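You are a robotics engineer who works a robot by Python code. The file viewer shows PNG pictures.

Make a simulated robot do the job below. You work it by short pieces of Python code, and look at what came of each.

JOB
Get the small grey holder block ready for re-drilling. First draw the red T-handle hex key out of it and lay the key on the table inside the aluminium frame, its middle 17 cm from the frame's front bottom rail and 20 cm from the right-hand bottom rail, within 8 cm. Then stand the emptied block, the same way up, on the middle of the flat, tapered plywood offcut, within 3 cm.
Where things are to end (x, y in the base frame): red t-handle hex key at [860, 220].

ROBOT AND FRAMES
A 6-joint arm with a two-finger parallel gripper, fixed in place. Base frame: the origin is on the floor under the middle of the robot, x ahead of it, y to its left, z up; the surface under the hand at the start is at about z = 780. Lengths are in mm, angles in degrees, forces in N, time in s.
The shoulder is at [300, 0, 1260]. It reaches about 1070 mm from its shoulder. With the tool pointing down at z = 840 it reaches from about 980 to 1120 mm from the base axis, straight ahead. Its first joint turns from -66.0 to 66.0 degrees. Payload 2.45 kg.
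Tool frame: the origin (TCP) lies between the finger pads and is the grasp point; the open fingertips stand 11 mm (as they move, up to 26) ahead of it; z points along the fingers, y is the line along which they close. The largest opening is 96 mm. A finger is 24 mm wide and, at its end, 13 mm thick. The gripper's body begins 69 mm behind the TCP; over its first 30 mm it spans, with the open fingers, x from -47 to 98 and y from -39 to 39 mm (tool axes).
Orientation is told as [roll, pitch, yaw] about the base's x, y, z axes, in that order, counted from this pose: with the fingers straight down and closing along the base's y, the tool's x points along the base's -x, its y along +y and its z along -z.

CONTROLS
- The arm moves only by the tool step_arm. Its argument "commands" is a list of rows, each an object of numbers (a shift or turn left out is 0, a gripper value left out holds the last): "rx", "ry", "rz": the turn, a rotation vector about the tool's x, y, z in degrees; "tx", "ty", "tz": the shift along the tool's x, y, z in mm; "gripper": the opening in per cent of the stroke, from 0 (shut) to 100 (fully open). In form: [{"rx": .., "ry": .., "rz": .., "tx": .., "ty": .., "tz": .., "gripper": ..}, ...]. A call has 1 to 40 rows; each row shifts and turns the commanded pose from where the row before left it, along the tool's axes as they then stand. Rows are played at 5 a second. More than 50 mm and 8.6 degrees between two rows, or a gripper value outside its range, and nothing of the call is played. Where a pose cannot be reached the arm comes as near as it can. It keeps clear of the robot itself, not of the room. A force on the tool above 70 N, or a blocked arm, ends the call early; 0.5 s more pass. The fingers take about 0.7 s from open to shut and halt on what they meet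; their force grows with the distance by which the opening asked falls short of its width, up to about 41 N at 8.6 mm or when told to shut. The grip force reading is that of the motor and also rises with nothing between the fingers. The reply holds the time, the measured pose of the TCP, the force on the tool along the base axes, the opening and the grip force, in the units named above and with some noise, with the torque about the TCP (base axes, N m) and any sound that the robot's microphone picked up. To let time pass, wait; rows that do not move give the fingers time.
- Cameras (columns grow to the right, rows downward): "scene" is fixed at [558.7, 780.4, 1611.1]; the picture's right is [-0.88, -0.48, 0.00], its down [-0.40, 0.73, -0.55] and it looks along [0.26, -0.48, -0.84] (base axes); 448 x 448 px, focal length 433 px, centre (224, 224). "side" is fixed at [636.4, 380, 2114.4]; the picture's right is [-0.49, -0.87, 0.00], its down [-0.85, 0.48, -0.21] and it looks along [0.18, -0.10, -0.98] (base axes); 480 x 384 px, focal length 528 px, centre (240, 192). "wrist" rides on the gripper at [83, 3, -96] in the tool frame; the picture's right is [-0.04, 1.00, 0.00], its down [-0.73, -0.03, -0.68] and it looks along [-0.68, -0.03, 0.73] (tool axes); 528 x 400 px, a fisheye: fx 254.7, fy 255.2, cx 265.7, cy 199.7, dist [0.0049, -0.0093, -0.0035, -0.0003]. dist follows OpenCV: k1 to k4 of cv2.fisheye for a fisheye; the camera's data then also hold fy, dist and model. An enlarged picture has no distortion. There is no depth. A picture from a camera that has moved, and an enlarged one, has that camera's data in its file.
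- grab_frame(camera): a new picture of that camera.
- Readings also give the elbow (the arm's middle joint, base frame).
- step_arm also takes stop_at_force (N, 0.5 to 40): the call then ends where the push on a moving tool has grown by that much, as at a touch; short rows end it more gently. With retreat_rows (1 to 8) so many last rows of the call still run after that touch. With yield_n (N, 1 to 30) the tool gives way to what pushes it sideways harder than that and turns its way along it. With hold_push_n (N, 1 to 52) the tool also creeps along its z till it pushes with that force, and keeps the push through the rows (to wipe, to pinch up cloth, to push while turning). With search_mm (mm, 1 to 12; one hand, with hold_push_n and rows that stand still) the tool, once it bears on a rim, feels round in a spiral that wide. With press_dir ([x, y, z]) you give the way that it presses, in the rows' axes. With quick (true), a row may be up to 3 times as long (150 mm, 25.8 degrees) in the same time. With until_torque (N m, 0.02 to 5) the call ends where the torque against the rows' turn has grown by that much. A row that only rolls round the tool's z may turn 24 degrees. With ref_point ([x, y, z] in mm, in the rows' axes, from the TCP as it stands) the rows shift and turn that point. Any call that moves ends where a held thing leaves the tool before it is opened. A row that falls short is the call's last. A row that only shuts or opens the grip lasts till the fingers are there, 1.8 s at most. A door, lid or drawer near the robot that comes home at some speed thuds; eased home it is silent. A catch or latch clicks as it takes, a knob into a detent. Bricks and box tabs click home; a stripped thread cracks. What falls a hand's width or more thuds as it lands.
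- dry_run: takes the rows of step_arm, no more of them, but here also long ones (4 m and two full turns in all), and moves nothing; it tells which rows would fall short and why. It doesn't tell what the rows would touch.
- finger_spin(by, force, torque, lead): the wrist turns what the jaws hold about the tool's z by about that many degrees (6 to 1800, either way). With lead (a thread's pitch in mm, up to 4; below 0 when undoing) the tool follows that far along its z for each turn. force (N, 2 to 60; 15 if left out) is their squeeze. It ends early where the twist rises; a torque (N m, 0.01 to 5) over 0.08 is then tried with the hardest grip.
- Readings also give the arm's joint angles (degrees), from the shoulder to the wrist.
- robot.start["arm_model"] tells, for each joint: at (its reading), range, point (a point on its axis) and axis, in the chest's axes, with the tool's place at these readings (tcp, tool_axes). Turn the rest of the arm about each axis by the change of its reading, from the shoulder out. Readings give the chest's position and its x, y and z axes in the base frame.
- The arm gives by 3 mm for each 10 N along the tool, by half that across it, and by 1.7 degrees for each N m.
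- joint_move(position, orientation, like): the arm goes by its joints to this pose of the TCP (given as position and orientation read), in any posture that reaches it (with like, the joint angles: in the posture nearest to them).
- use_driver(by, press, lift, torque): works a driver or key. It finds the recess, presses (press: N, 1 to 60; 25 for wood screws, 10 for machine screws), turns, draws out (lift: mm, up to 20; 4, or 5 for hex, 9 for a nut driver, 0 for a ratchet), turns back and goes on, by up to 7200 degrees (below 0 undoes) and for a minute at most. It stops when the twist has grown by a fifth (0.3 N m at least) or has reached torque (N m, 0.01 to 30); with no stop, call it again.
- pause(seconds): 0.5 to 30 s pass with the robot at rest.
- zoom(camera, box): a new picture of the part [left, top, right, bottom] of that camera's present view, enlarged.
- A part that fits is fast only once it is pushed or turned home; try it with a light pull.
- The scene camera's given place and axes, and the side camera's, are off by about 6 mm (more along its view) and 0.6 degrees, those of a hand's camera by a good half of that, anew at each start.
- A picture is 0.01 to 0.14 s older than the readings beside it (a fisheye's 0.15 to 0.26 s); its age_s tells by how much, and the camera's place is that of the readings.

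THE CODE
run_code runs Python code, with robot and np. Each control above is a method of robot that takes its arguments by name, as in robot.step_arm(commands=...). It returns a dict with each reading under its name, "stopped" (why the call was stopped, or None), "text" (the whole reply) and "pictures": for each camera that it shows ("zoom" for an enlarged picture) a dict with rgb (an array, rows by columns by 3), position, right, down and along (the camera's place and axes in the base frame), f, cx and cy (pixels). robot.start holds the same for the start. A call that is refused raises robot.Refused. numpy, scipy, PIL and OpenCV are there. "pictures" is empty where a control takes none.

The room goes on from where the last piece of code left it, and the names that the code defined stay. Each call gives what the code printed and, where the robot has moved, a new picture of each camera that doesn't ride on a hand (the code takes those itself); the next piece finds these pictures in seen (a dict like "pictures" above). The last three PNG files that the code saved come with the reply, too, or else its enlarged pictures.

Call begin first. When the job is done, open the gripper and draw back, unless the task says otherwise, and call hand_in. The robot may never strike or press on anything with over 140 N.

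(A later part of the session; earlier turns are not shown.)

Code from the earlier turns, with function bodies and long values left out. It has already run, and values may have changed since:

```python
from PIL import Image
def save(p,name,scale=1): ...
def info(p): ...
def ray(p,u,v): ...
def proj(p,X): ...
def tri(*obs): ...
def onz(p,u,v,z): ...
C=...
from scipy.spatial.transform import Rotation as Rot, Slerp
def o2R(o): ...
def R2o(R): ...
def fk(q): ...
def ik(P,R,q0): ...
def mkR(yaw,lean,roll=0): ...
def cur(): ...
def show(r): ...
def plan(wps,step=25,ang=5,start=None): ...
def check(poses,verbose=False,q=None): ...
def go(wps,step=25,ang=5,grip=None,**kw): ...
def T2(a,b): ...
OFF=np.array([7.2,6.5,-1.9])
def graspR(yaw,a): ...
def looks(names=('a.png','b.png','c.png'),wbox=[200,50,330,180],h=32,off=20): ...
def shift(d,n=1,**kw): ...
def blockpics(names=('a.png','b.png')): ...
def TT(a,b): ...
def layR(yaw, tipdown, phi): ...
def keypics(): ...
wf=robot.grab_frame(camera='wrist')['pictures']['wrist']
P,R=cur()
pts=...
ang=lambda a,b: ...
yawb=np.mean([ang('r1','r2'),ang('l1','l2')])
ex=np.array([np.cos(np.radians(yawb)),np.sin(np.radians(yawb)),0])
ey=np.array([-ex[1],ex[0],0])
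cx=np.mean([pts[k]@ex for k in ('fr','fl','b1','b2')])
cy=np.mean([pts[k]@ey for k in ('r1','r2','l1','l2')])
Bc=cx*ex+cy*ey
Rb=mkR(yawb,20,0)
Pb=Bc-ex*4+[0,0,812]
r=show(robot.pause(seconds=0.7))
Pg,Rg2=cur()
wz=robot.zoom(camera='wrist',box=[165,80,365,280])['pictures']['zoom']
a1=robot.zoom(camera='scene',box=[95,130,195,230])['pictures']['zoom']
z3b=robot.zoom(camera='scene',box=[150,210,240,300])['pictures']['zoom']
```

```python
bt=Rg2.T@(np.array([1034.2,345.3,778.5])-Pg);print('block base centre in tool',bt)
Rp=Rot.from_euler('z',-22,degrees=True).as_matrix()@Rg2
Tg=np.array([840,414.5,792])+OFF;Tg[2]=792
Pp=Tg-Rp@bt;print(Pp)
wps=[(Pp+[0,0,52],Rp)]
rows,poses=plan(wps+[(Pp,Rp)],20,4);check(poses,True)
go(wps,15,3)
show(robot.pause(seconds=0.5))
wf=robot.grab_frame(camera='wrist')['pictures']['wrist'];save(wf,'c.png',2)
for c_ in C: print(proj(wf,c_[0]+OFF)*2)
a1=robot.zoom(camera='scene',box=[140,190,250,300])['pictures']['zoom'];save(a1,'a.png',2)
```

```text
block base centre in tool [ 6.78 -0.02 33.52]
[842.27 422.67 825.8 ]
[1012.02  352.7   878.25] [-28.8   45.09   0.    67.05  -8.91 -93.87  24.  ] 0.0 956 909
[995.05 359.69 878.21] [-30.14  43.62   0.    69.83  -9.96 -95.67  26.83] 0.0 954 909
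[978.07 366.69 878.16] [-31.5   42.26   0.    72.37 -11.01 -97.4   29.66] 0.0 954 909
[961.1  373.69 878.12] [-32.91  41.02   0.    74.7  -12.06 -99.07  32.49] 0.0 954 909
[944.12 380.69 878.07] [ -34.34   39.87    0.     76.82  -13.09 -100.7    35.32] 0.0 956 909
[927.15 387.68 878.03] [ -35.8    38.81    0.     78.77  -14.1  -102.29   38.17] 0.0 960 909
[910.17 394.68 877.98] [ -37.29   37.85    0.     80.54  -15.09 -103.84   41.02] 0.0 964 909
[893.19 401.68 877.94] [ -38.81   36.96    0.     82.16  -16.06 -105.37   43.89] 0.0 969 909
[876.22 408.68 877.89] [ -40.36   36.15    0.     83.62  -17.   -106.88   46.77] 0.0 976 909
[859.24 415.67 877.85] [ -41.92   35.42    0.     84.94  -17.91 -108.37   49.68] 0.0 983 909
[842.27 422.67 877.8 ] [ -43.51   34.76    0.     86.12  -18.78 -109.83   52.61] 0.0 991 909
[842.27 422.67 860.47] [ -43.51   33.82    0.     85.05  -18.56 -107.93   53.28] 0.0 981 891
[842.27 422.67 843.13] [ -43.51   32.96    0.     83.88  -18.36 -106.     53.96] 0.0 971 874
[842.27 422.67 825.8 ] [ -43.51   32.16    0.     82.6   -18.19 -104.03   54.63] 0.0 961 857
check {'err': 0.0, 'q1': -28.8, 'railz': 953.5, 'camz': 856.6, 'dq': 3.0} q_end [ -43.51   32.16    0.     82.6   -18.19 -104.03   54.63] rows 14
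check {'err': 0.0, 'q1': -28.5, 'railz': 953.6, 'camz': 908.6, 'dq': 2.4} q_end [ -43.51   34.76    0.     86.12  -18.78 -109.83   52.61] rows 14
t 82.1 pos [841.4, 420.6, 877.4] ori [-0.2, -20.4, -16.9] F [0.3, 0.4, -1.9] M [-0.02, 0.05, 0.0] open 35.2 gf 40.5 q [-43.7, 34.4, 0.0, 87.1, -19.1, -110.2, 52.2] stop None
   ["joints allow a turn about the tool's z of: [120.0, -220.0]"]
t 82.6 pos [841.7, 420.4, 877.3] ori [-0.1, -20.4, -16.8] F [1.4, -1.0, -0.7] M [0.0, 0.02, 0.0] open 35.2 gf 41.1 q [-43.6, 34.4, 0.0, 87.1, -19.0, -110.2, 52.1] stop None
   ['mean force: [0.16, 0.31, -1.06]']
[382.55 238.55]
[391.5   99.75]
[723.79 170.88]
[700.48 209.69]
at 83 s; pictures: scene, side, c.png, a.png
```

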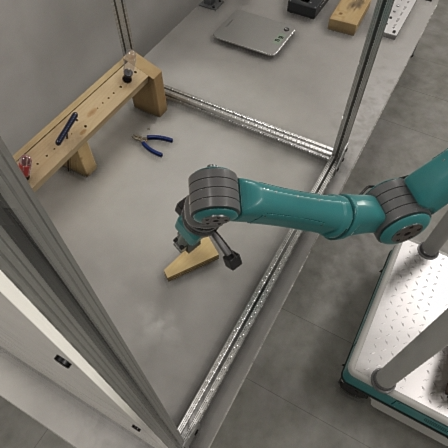

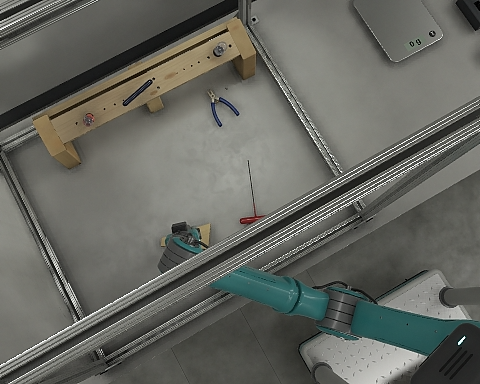

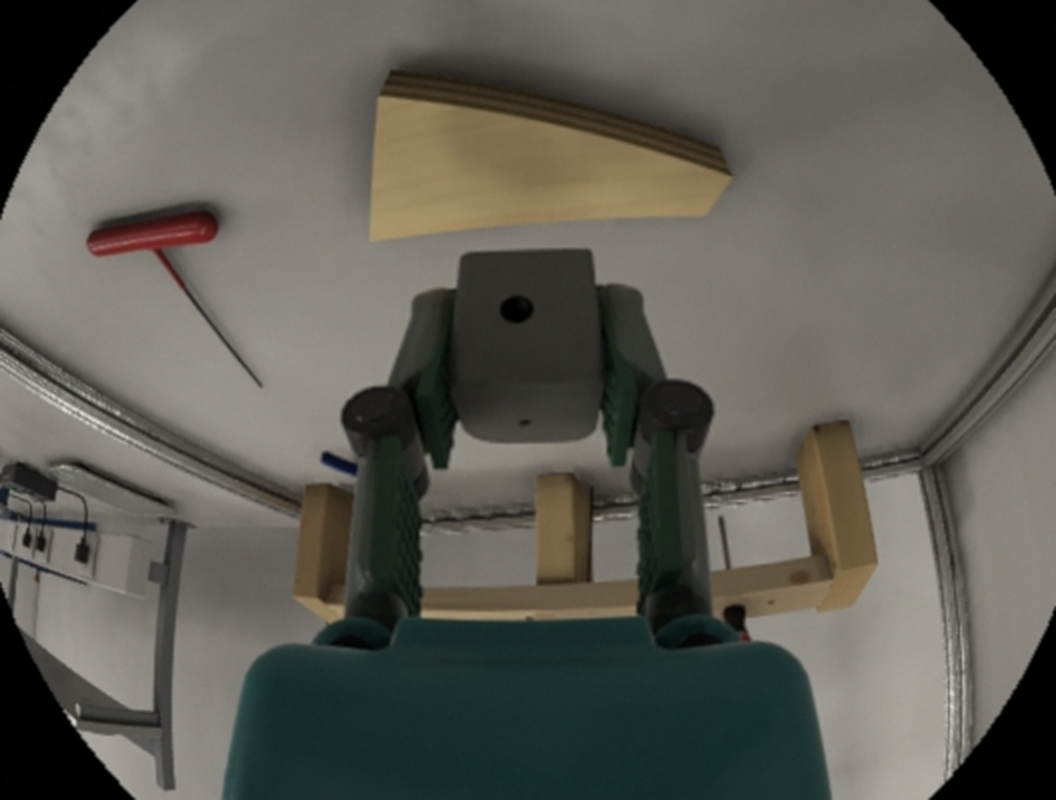

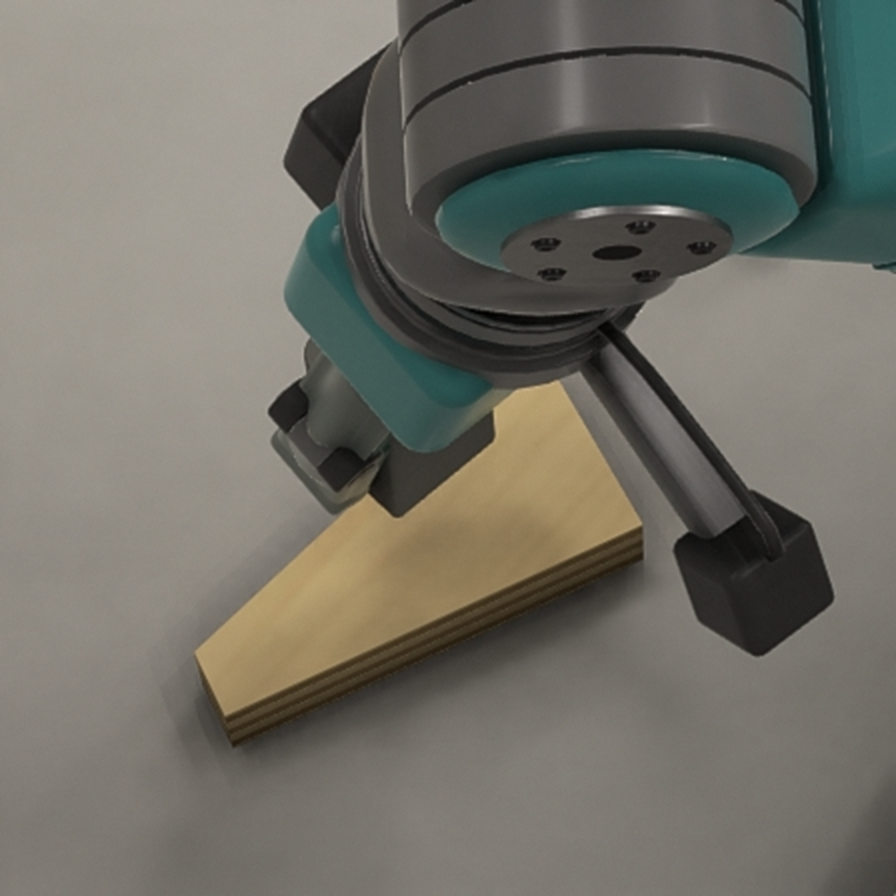

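```python
uvs=[(370,241),(378,95),(732,177),(706,215)]
for zt in (792,795,798):
    Q=np.array([onz(wf,a/2,b/2,zt) for a,b in uvs]);print(zt,Q[:,:2].tolist(),np.linalg.norm(Q[0]-Q[1]),np.linalg.norm(Q[1]-Q[2]))
Q=np.array([onz(wf,a/2,b/2,796) for a,b in uvs])
Q0=np.array([c_[0] for c_ in C]);print('offset',(Q-Q0).mean(0))
Tg=np.array([840,414.5,0])+(Q-Q0).mean(0);Tg[2]=796
Pp=Tg-Rp@bt;print(Tg,Pp)
go([(Pp+[0,0,12],Rp)],8,3)
show(robot.pause(seconds=0.7))
r=shift([0,0,-22],22,stop_at_force=3)
show(robot.pause(seconds=1))
wz=robot.zoom(camera='wrist',box=[145,50,385,290])['pictures']['zoom'];save(wz,'c.png',2)
a1=robot.zoom(camera='scene',box=[140,190,250,300])['pictures']['zoom'];save(a1,'a.png',2)
```

```text
792 [[851.5, 348.2], [793.9, 387.3], [864.9, 491.7], [882.6, 480.2]] 69.61731106556762 126.25513850928996
795 [[849.1, 350.5], [792.7, 388.8], [862.3, 491.0], [879.6, 479.7]] 68.175142097395 123.64869590901469
798 [[846.8, 352.7], [791.5, 390.2], [859.6, 490.3], [876.6, 479.2]] 66.8157167139588 121.06865820682084
offset [3.17 6.32 4.07]
[843.17 420.82 796.  ] [838.24 422.49 829.8 ]
check {'err': 0.0, 'q1': -43.5, 'railz': 972.1, 'camz': 872.6, 'dq': 1.2} q_end [ -43.75   32.51    0.     84.45  -18.42 -106.18   54.13] rows 5
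t 84.0 pos [837.8, 423.3, 842.2] ori [-0.1, -20.0, -17.6] F [0.5, -0.1, -2.0] M [-0.01, 0.02, 0.02] open 35.2 gf 40.5 q [-43.9, 32.5, 0.0, 84.9, -18.3, -106.7, 54.4] stop None
   ["joints allow a turn about the tool's z of: [110.0, -220.0]"]
t 84.7 pos [837.8, 423.4, 842.4] ori [-0.1, -19.8, -17.4] F [0.3, 0.3, -0.5] M [0.04, -0.01, 0.02] open 35.2 gf 40.7 q [-43.8, 32.5, 0.0, 85.0, -18.2, -106.7, 54.3] stop None
   ['mean force: [-0.1, -0.29, -0.68]']
t 87.8 pos [837.9, 423.2, 832.2] ori [-0.1, -19.8, -17.4] F [0.0, -0.6, -1.5] M [-0.02, -0.02, 0.0] open 35.2 gf 40.1 q [-43.8, 32.1, 0.0, 84.1, -18.1, -105.5, 54.7] stop stopped in row 13: the force on the tool changed by as much as was asked; the commanded pose now lies on the row's line, as far along as the tool got
   ["joints allow a turn about the tool's z of: [110.0, -220.0]", "stopped in row 13: the force on the tool changed by as much as was asked; the commanded pose now lies on the row's line, as far along as the tool got"]
t 88.8 pos [837.9, 423.3, 832.2] ori [-0.1, -19.8, -17.4] F [-0.8, 0.3, -0.9] M [-0.02, 0.02, 0.02] open 35.2 gf 40.7 q [-43.8, 32.1, 0.0, 84.1, -18.1, -105.5, 54.7] stop None
   ['mean force: [-0.22, -0.29, -1.22]']
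at 89 s; pictures: scene, side, c.png, a.png
```

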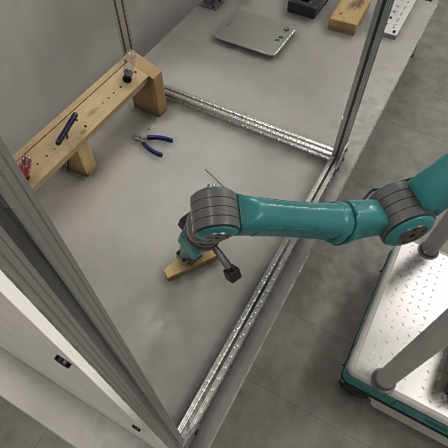

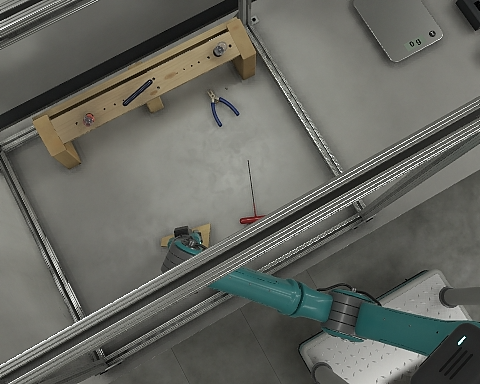

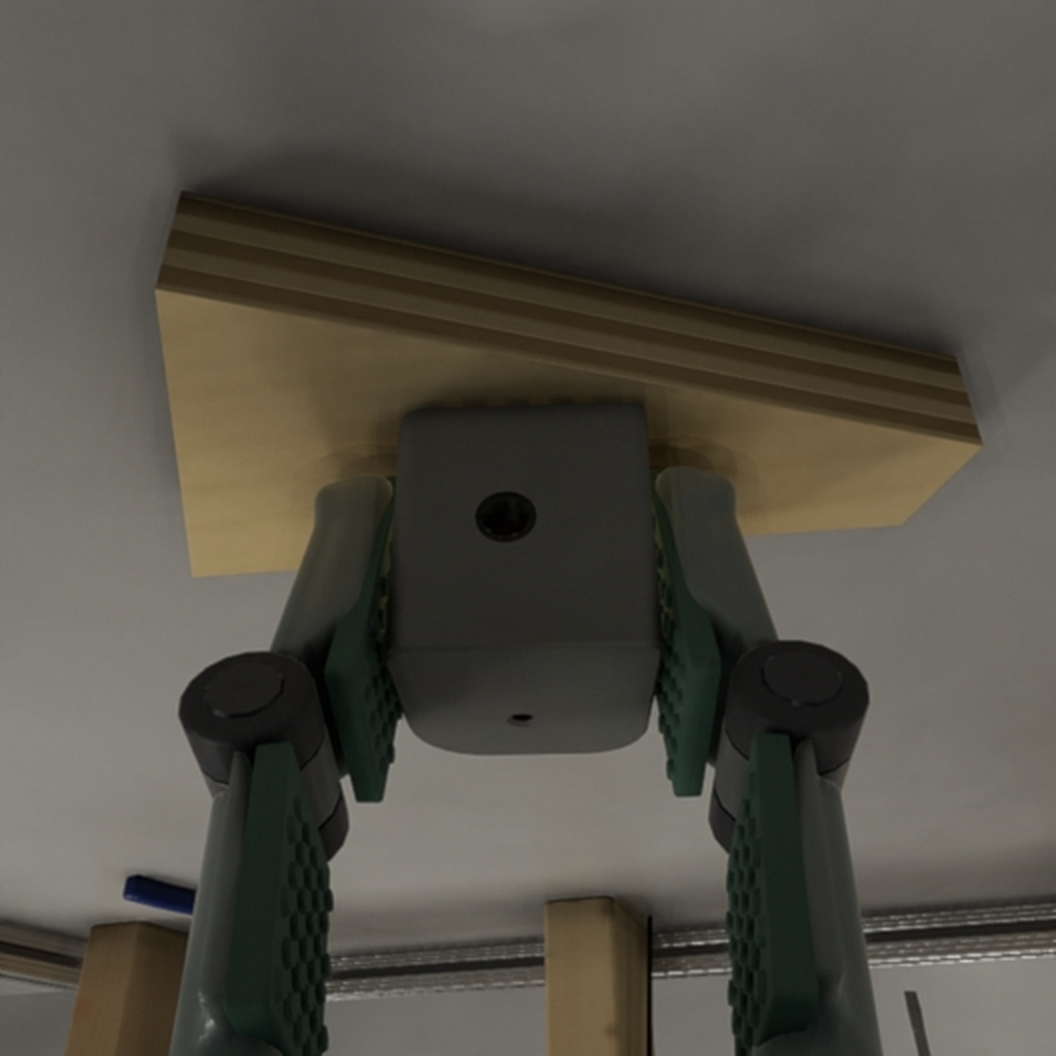

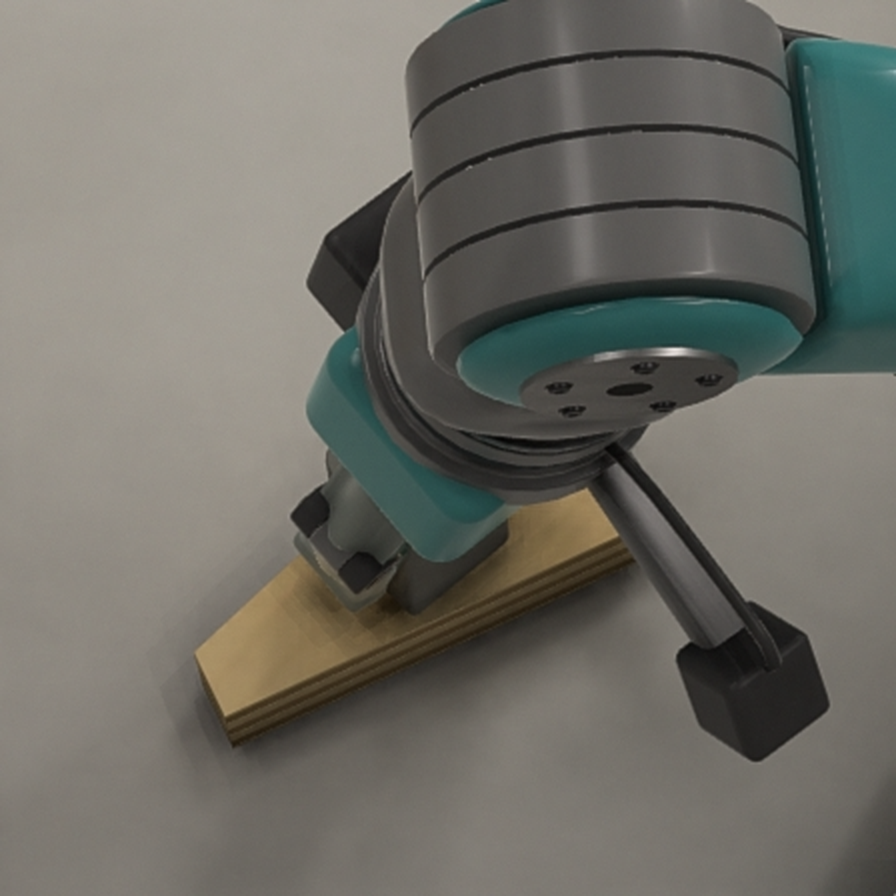

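```python
import re
def meanF(r): return np.array(eval(re.search(r'mean force: (\[.*?\])',r['text']).group(1)))
for i in range(6):
    shift([0,0,-0.6],1)
    r=show(robot.pause(seconds=0.8));f=meanF(r)
    if f[2]>0.2: break
print(f)
```

```text
t 89.1 pos [837.9, 423.3, 832.2] ori [-0.1, -19.8, -17.4] F [0.5, 1.0, -1.2] M [0.01, -0.04, -0.01] open 35.2 gf 40.6 q [-43.8, 32.1, 0.0, 84.1, -18.1, -105.5, 54.7] stop None
   ["joints allow a turn about the tool's z of: [110.0, -220.0]"]
t 89.9 pos [837.9, 423.3, 832.2] ori [-0.1, -19.8, -17.4] F [-0.3, -1.2, -1.3] M [-0.01, -0.02, 0.01] open 35.2 gf 40.8 q [-43.8, 32.1, 0.0, 84.1, -18.1, -105.5, 54.7] stop None
   ['mean force: [-0.22, 0.18, -0.96]']
t 90.2 pos [837.9, 423.3, 832.1] ori [-0.1, -20.0, -17.5] F [-0.9, 0.3, 2.2] M [-0.09, -0.02, 0.0] open 35.2 gf 41.5 q [-43.8, 32.1, 0.0, 84.1, -18.2, -105.5, 54.7] stop None
   ["joints allow a turn about the tool's z of: [110.0, -220.0]"]
t 91.0 pos [837.9, 423.4, 832.1] ori [-0.1, -20.0, -17.4] F [0.1, 0.0, 0.1] M [-0.04, -0.03, 0.01] open 35.2 gf 40.6 q [-43.8, 32.1, 0.0, 84.0, -18.3, -105.5, 54.7] stop None
   ['mean force: [-0.01, -1.05, 1.12]']
[-0.01 -1.05  1.12]
at 91 s; pictures: scene, side
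```

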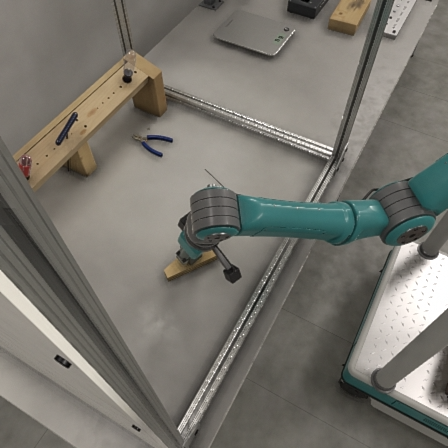

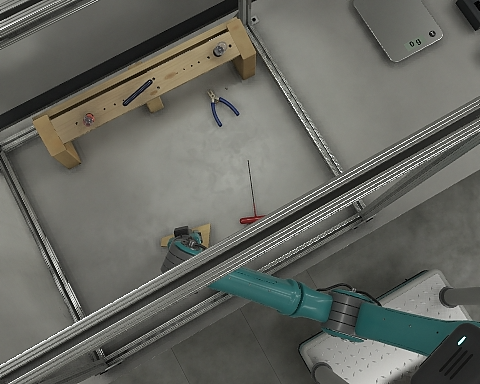

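```python
show(robot.step_arm(commands=[dict(gripper=65),{},{},{}]))
P,R=cur()
go([(P+[-3,1,70],R)],8,3)
wz=robot.zoom(camera='wrist',box=[145,0,385,240])['pictures']['zoom'];save(wz,'c.png',2)
go([(np.array([900,400,960.]),mkR(0,28,0)),(np.array([990,300,990.]),mkR(10,30,0))],20,4,grip=100)
show(robot.pause(seconds=2))
a1=robot.zoom(camera='scene',box=[150,160,280,290])['pictures']['zoom'];save(a1,'a.png',2)
b1=robot.zoom(camera='side',box=[145,150,285,262])['pictures']['zoom'];save(b1,'b.png',2)
```

```text
t 93.0 pos [837.8, 423.3, 831.1] ori [-0.2, -20.0, -17.4] F [0.0, -0.5, -1.3] M [-0.03, -0.03, -0.01] open 61.8 gf 0.2 q [-43.9, 32.0, 0.0, 84.1, -18.2, -105.4, 54.8] stop None
   ['mean force: [0.18, -0.13, 1.15]', "joints allow a turn about the tool's z of: [110.0, -220.0]"]
check {'err': 0.0, 'q1': -43.8, 'railz': 970.6, 'camz': 870.1, 'dq': 0.9} q_end [ -44.03   35.71    0.     88.19  -19.15 -113.01   52.23] rows 9
t 95.2 pos [835.3, 424.6, 901.0] ori [-0.2, -20.0, -17.4] F [0.0, 0.3, -0.4] M [0.0, 0.0, 0.0] open 61.8 gf 0.0 q [-44.1, 35.7, 0.0, 88.6, -19.2, -113.3, 52.2] stop None
   ["joints allow a turn about the tool's z of: [120.0, -220.0]"]
check {'err': 0.0, 'q1': -25.8, 'railz': 959.9, 'camz': 940.9, 'dq': 4.5} q_end [ -25.77   40.88    0.     90.63   -7.99 -102.34   12.03] rows 12
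t 98.0 pos [989.7, 302.0, 989.4] ori [0.1, -29.9, 10.0] F [0.2, -0.5, -0.3] M [-0.03, -0.01, -0.02] open 96.3 gf 0.1 q [-25.9, 40.9, 0.0, 91.1, -8.1, -102.8, 12.1] stop None
   ["joints allow a turn about the tool's z of: [160.0, -180.0]"]
t 100.0 pos [990.2, 300.1, 990.7] ori [0.1, -29.9, 10.0] F [-0.5, -0.1, 0.1] M [-0.01, 0.0, -0.02] open 96.3 gf 0.0 q [-25.8, 40.9, 0.0, 91.1, -8.1, -102.8, 12.0] stop None
   ['mean force: [0.05, 0.18, -0.21]']
at 100 s; pictures: scene, side, c.png, a.png, b.png
```

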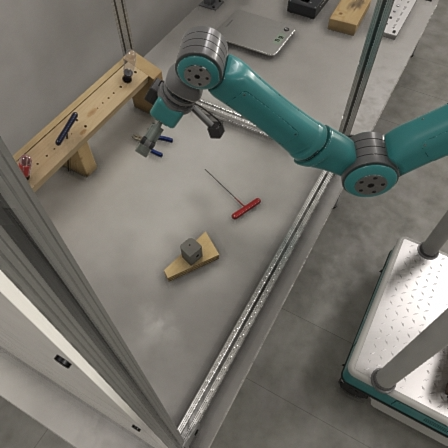

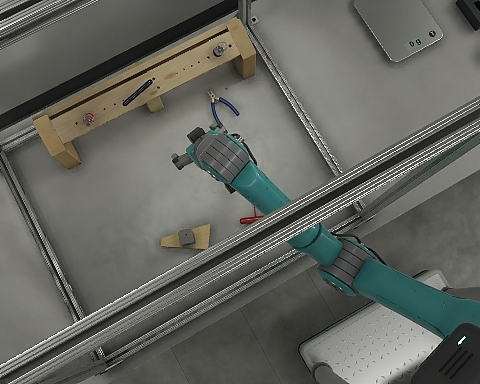

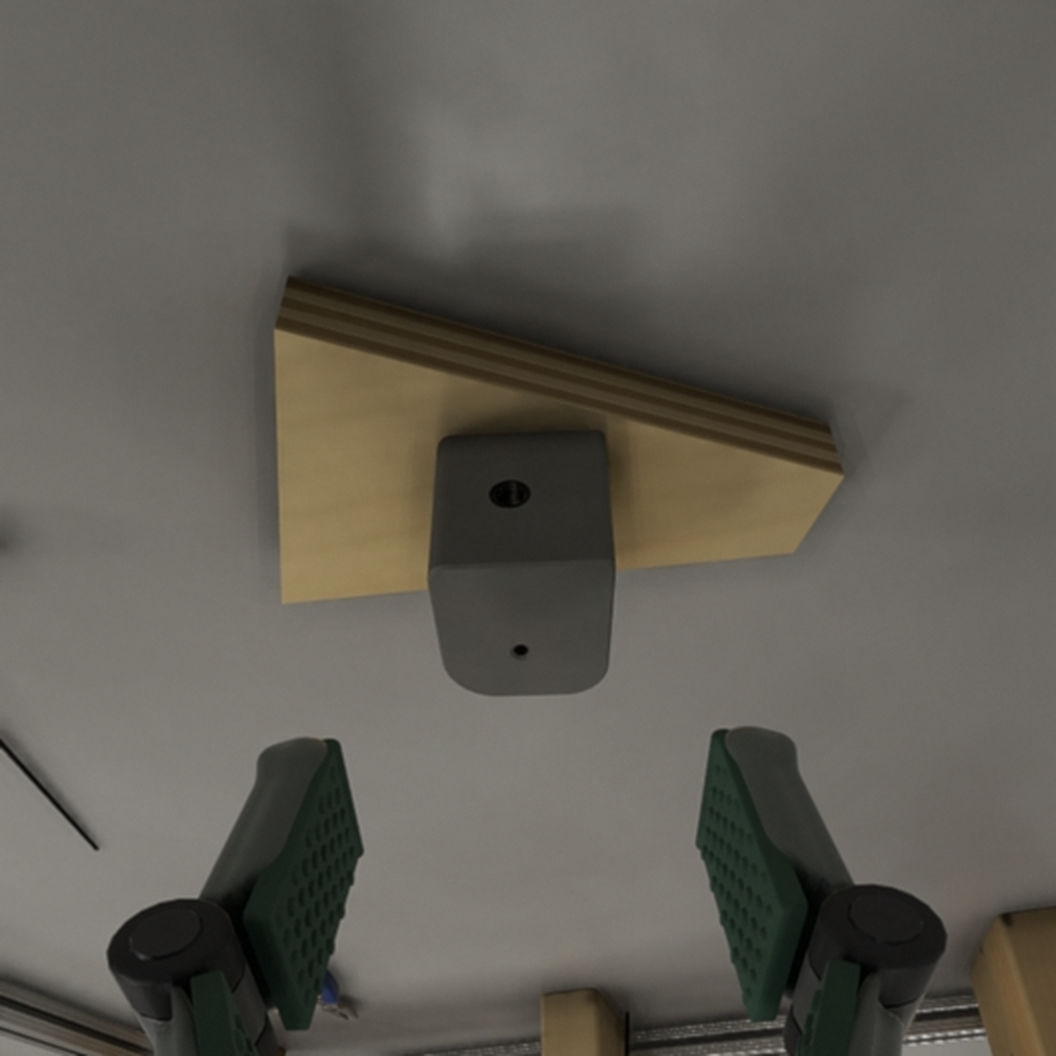

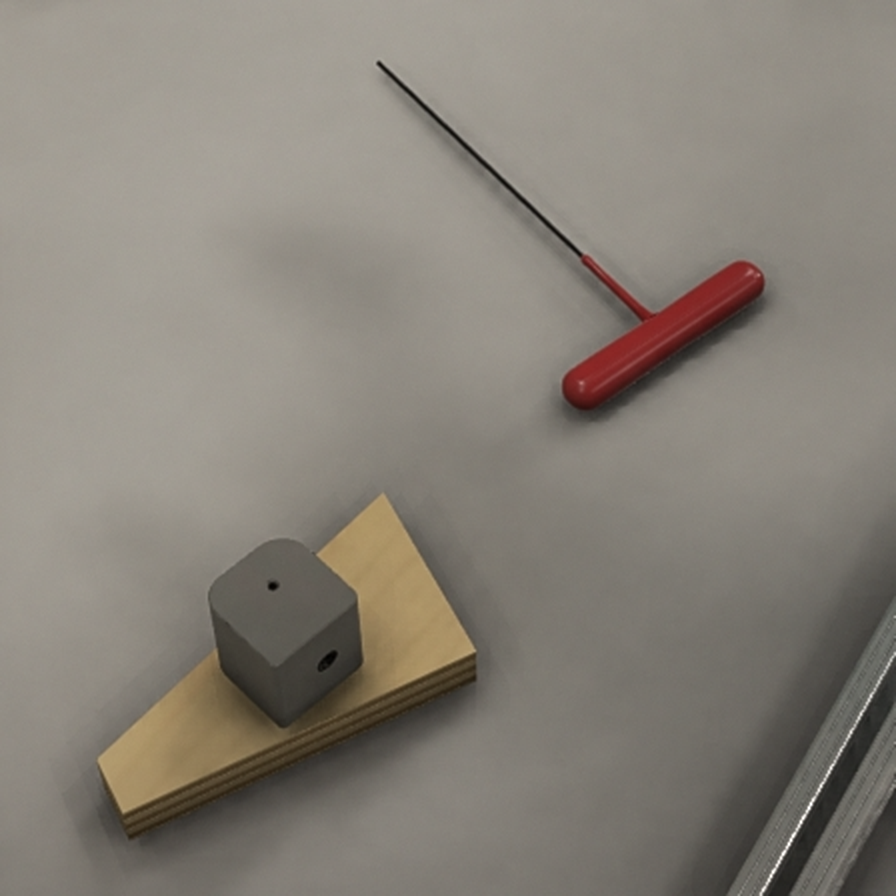

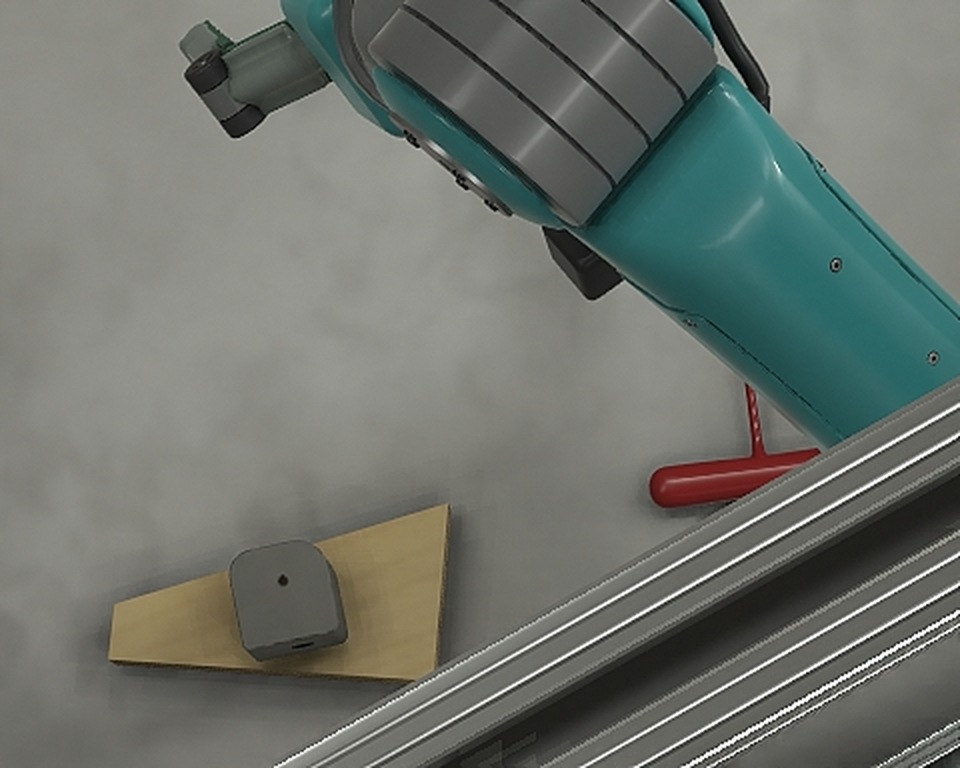

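```python
hole,e=tri((a1,273/2,586/2),(b1,283/2,580/2));print('hole',hole,e)
Qn=np.array([onz(a1,a/2,b/2,793) for a,b in [(383,493),(476,652),(123,812),(97,762)]]);print(Qn)
def centroid(Q):
    x,y=Q[:,0],Q[:,1];c=x*np.roll(y,-1)-np.roll(x,-1)*y
    return np.array([((x+np.roll(x,-1))*c).sum(),((y+np.roll(y,-1))*c).sum()])/(3*c.sum())
bc=hole[:2]-4.5*np.array([np.cos(np.radians(-17)),np.sin(np.radians(-17))])
print('block centre',bc,'to centroid',np.linalg.norm(bc-centroid(Qn)),'to mid-length',np.linalg.norm(bc-Qn[:,:2].mean(0)))
t_=onz(a1,378/2,63/2,779)+OFF;h_=onz(a1,664/2,334/2,784)+OFF;m=(t_+h_)/2;print('key tip',t_,'handle',h_,'middle',m,np.linalg.norm(m[:2]-[860,220]))
show(robot.pause(seconds=5))
s_=robot.grab_frame(camera='scene')['pictures']['scene'];d_=robot.grab_frame(camera='side')['pictures']['side']
Image.fromarray(np.hstack([robot.start['pictures']['scene']['rgb'],s_['rgb']])).resize((1792,896),Image.LANCZOS).save('a.png')
Image.fromarray(np.hstack([robot.start['pictures']['side']['rgb'],d_['rgb']])).resize((1920,768),Image.LANCZOS).save('b.png')
```

```text
hole [843.7 412.6 832.7] [0.7, 0.7]
[[844.5 346.5 793. ]
 [789.3 383.5 793. ]
 [856.  483.6 793. ]
 [872.2 473.1 793. ]]
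block centre [839.4  413.92] to centroid 4.134240602743144 to mid-length 7.837384069001185
key tip [951.3 186.2 777.1] handle [803.3 246.9 782.1] middle [877.3  216.55 779.6 ] 17.6406490810288
t 105.0 pos [990.2, 300.1, 990.7] ori [0.1, -29.9, 10.0] F [0.6, -0.1, -1.3] M [0.02, 0.0, -0.01] open 96.3 gf 0.0 q [-25.8, 40.9, 0.0, 91.1, -8.1, -102.8, 12.0] stop None
   ['mean force: [0.05, -0.02, -0.03]']
at 105 s; pictures: scene, side, a.png, b.png
```

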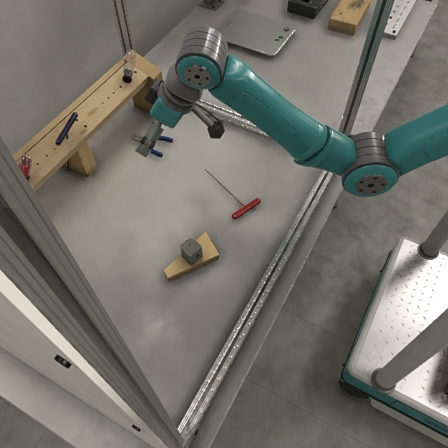

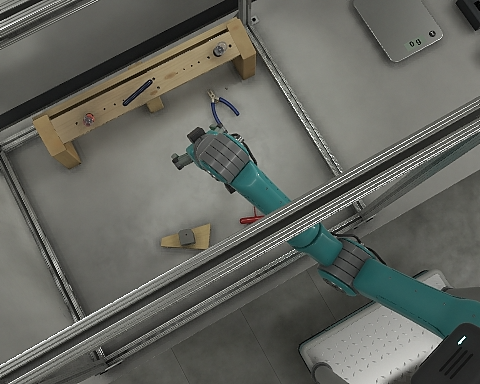

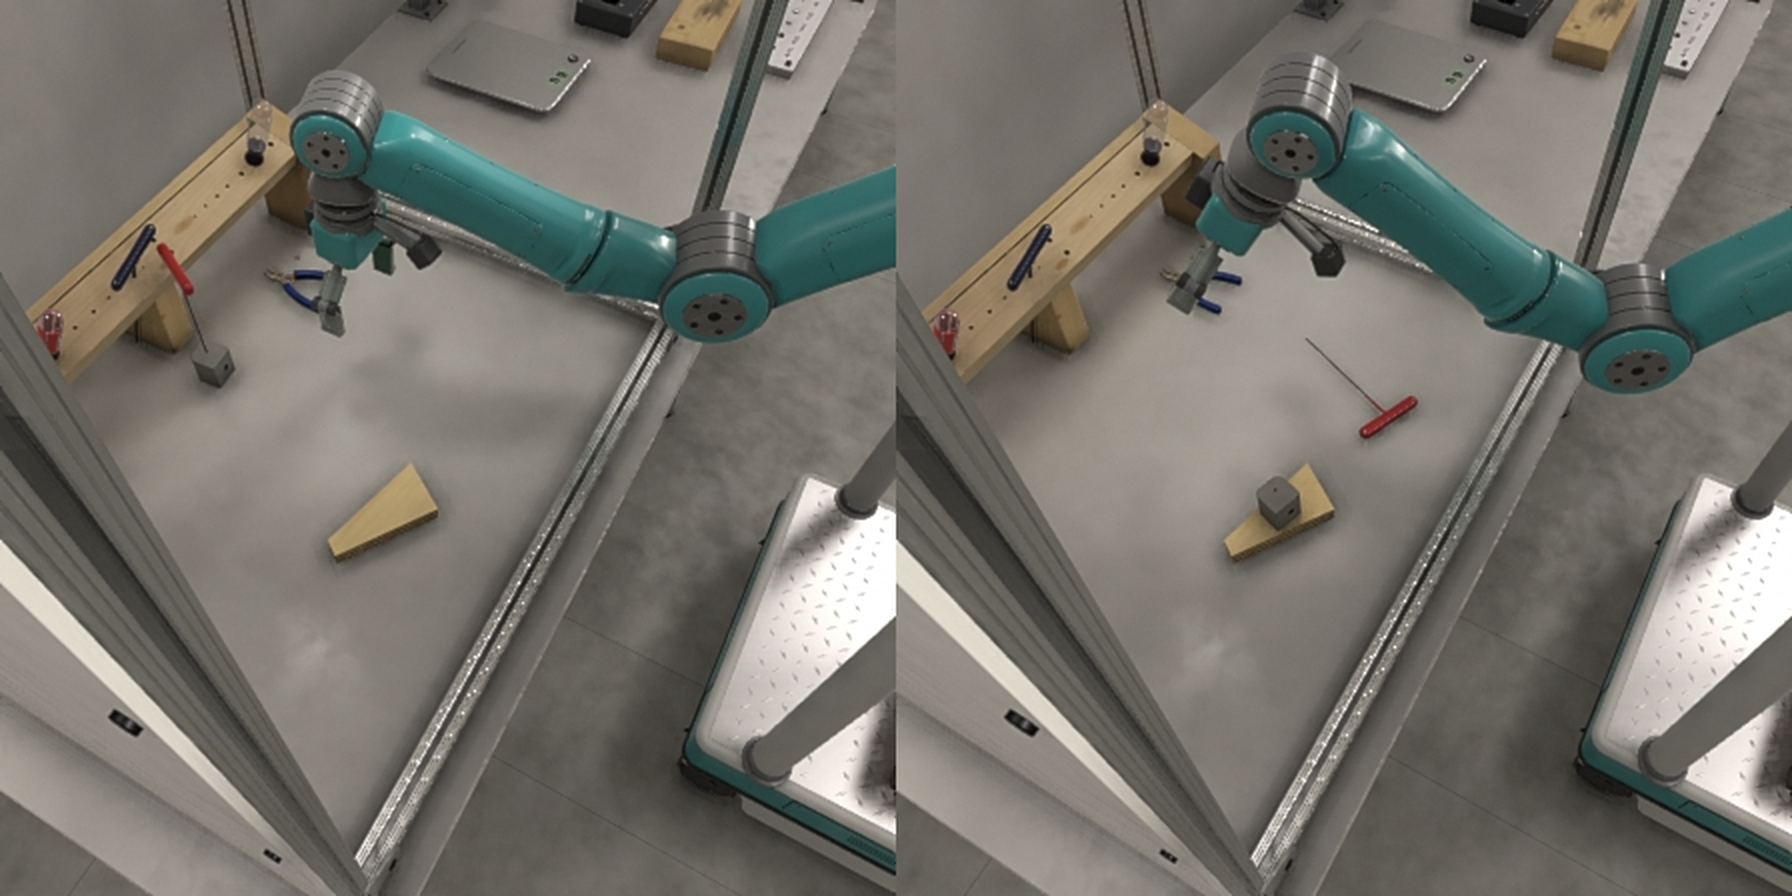

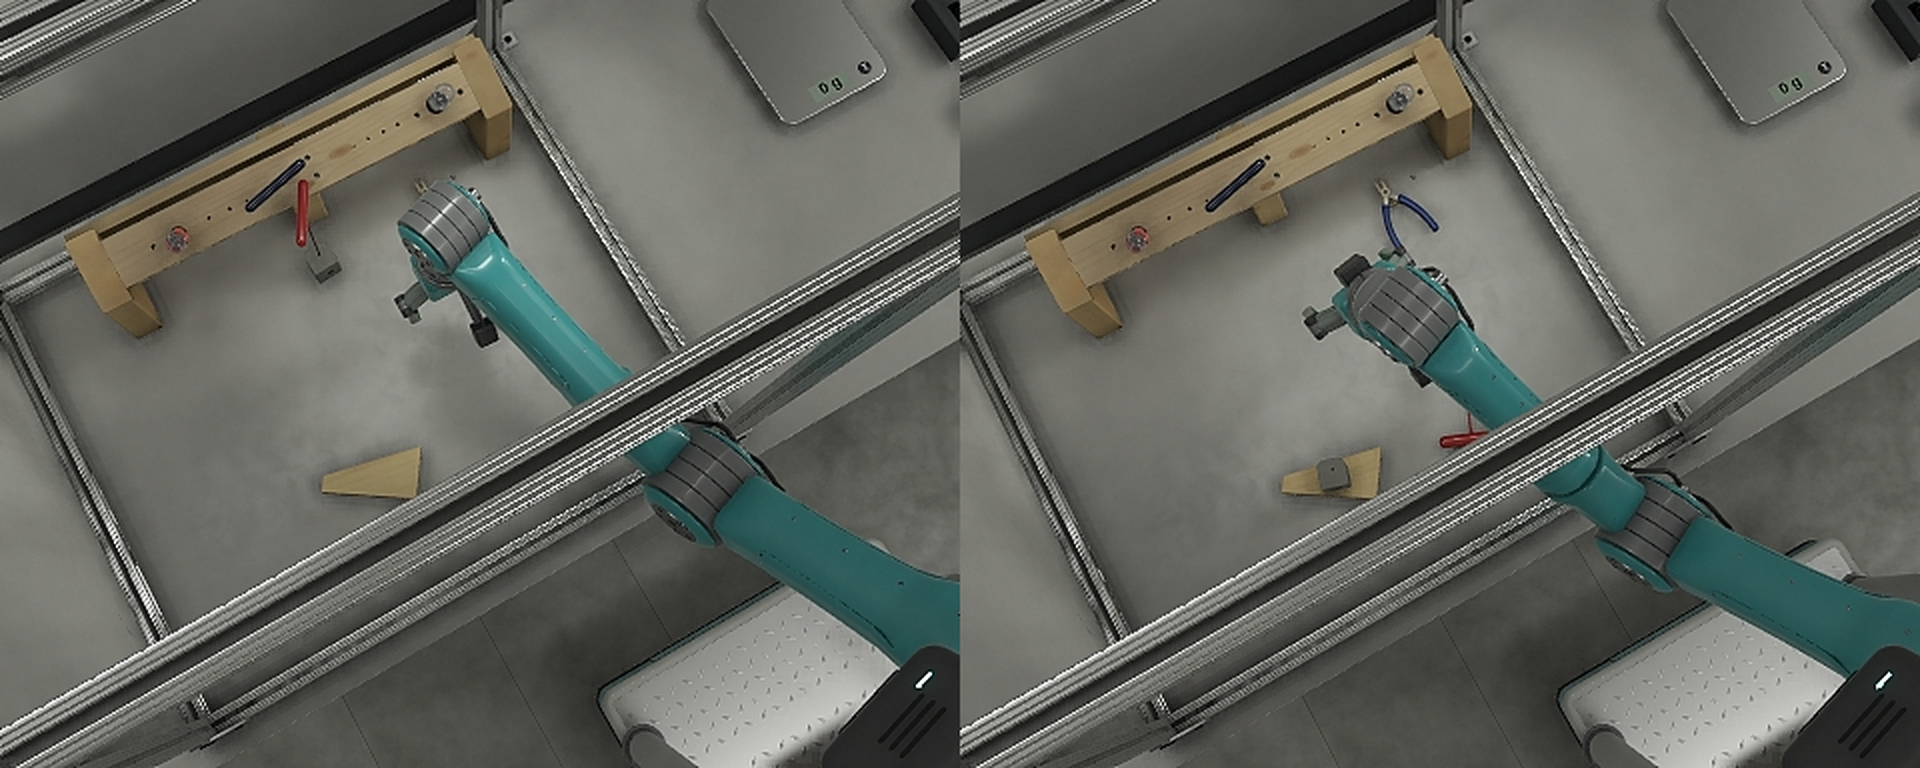

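Request:
hand_in()

```text
Handed in.
```

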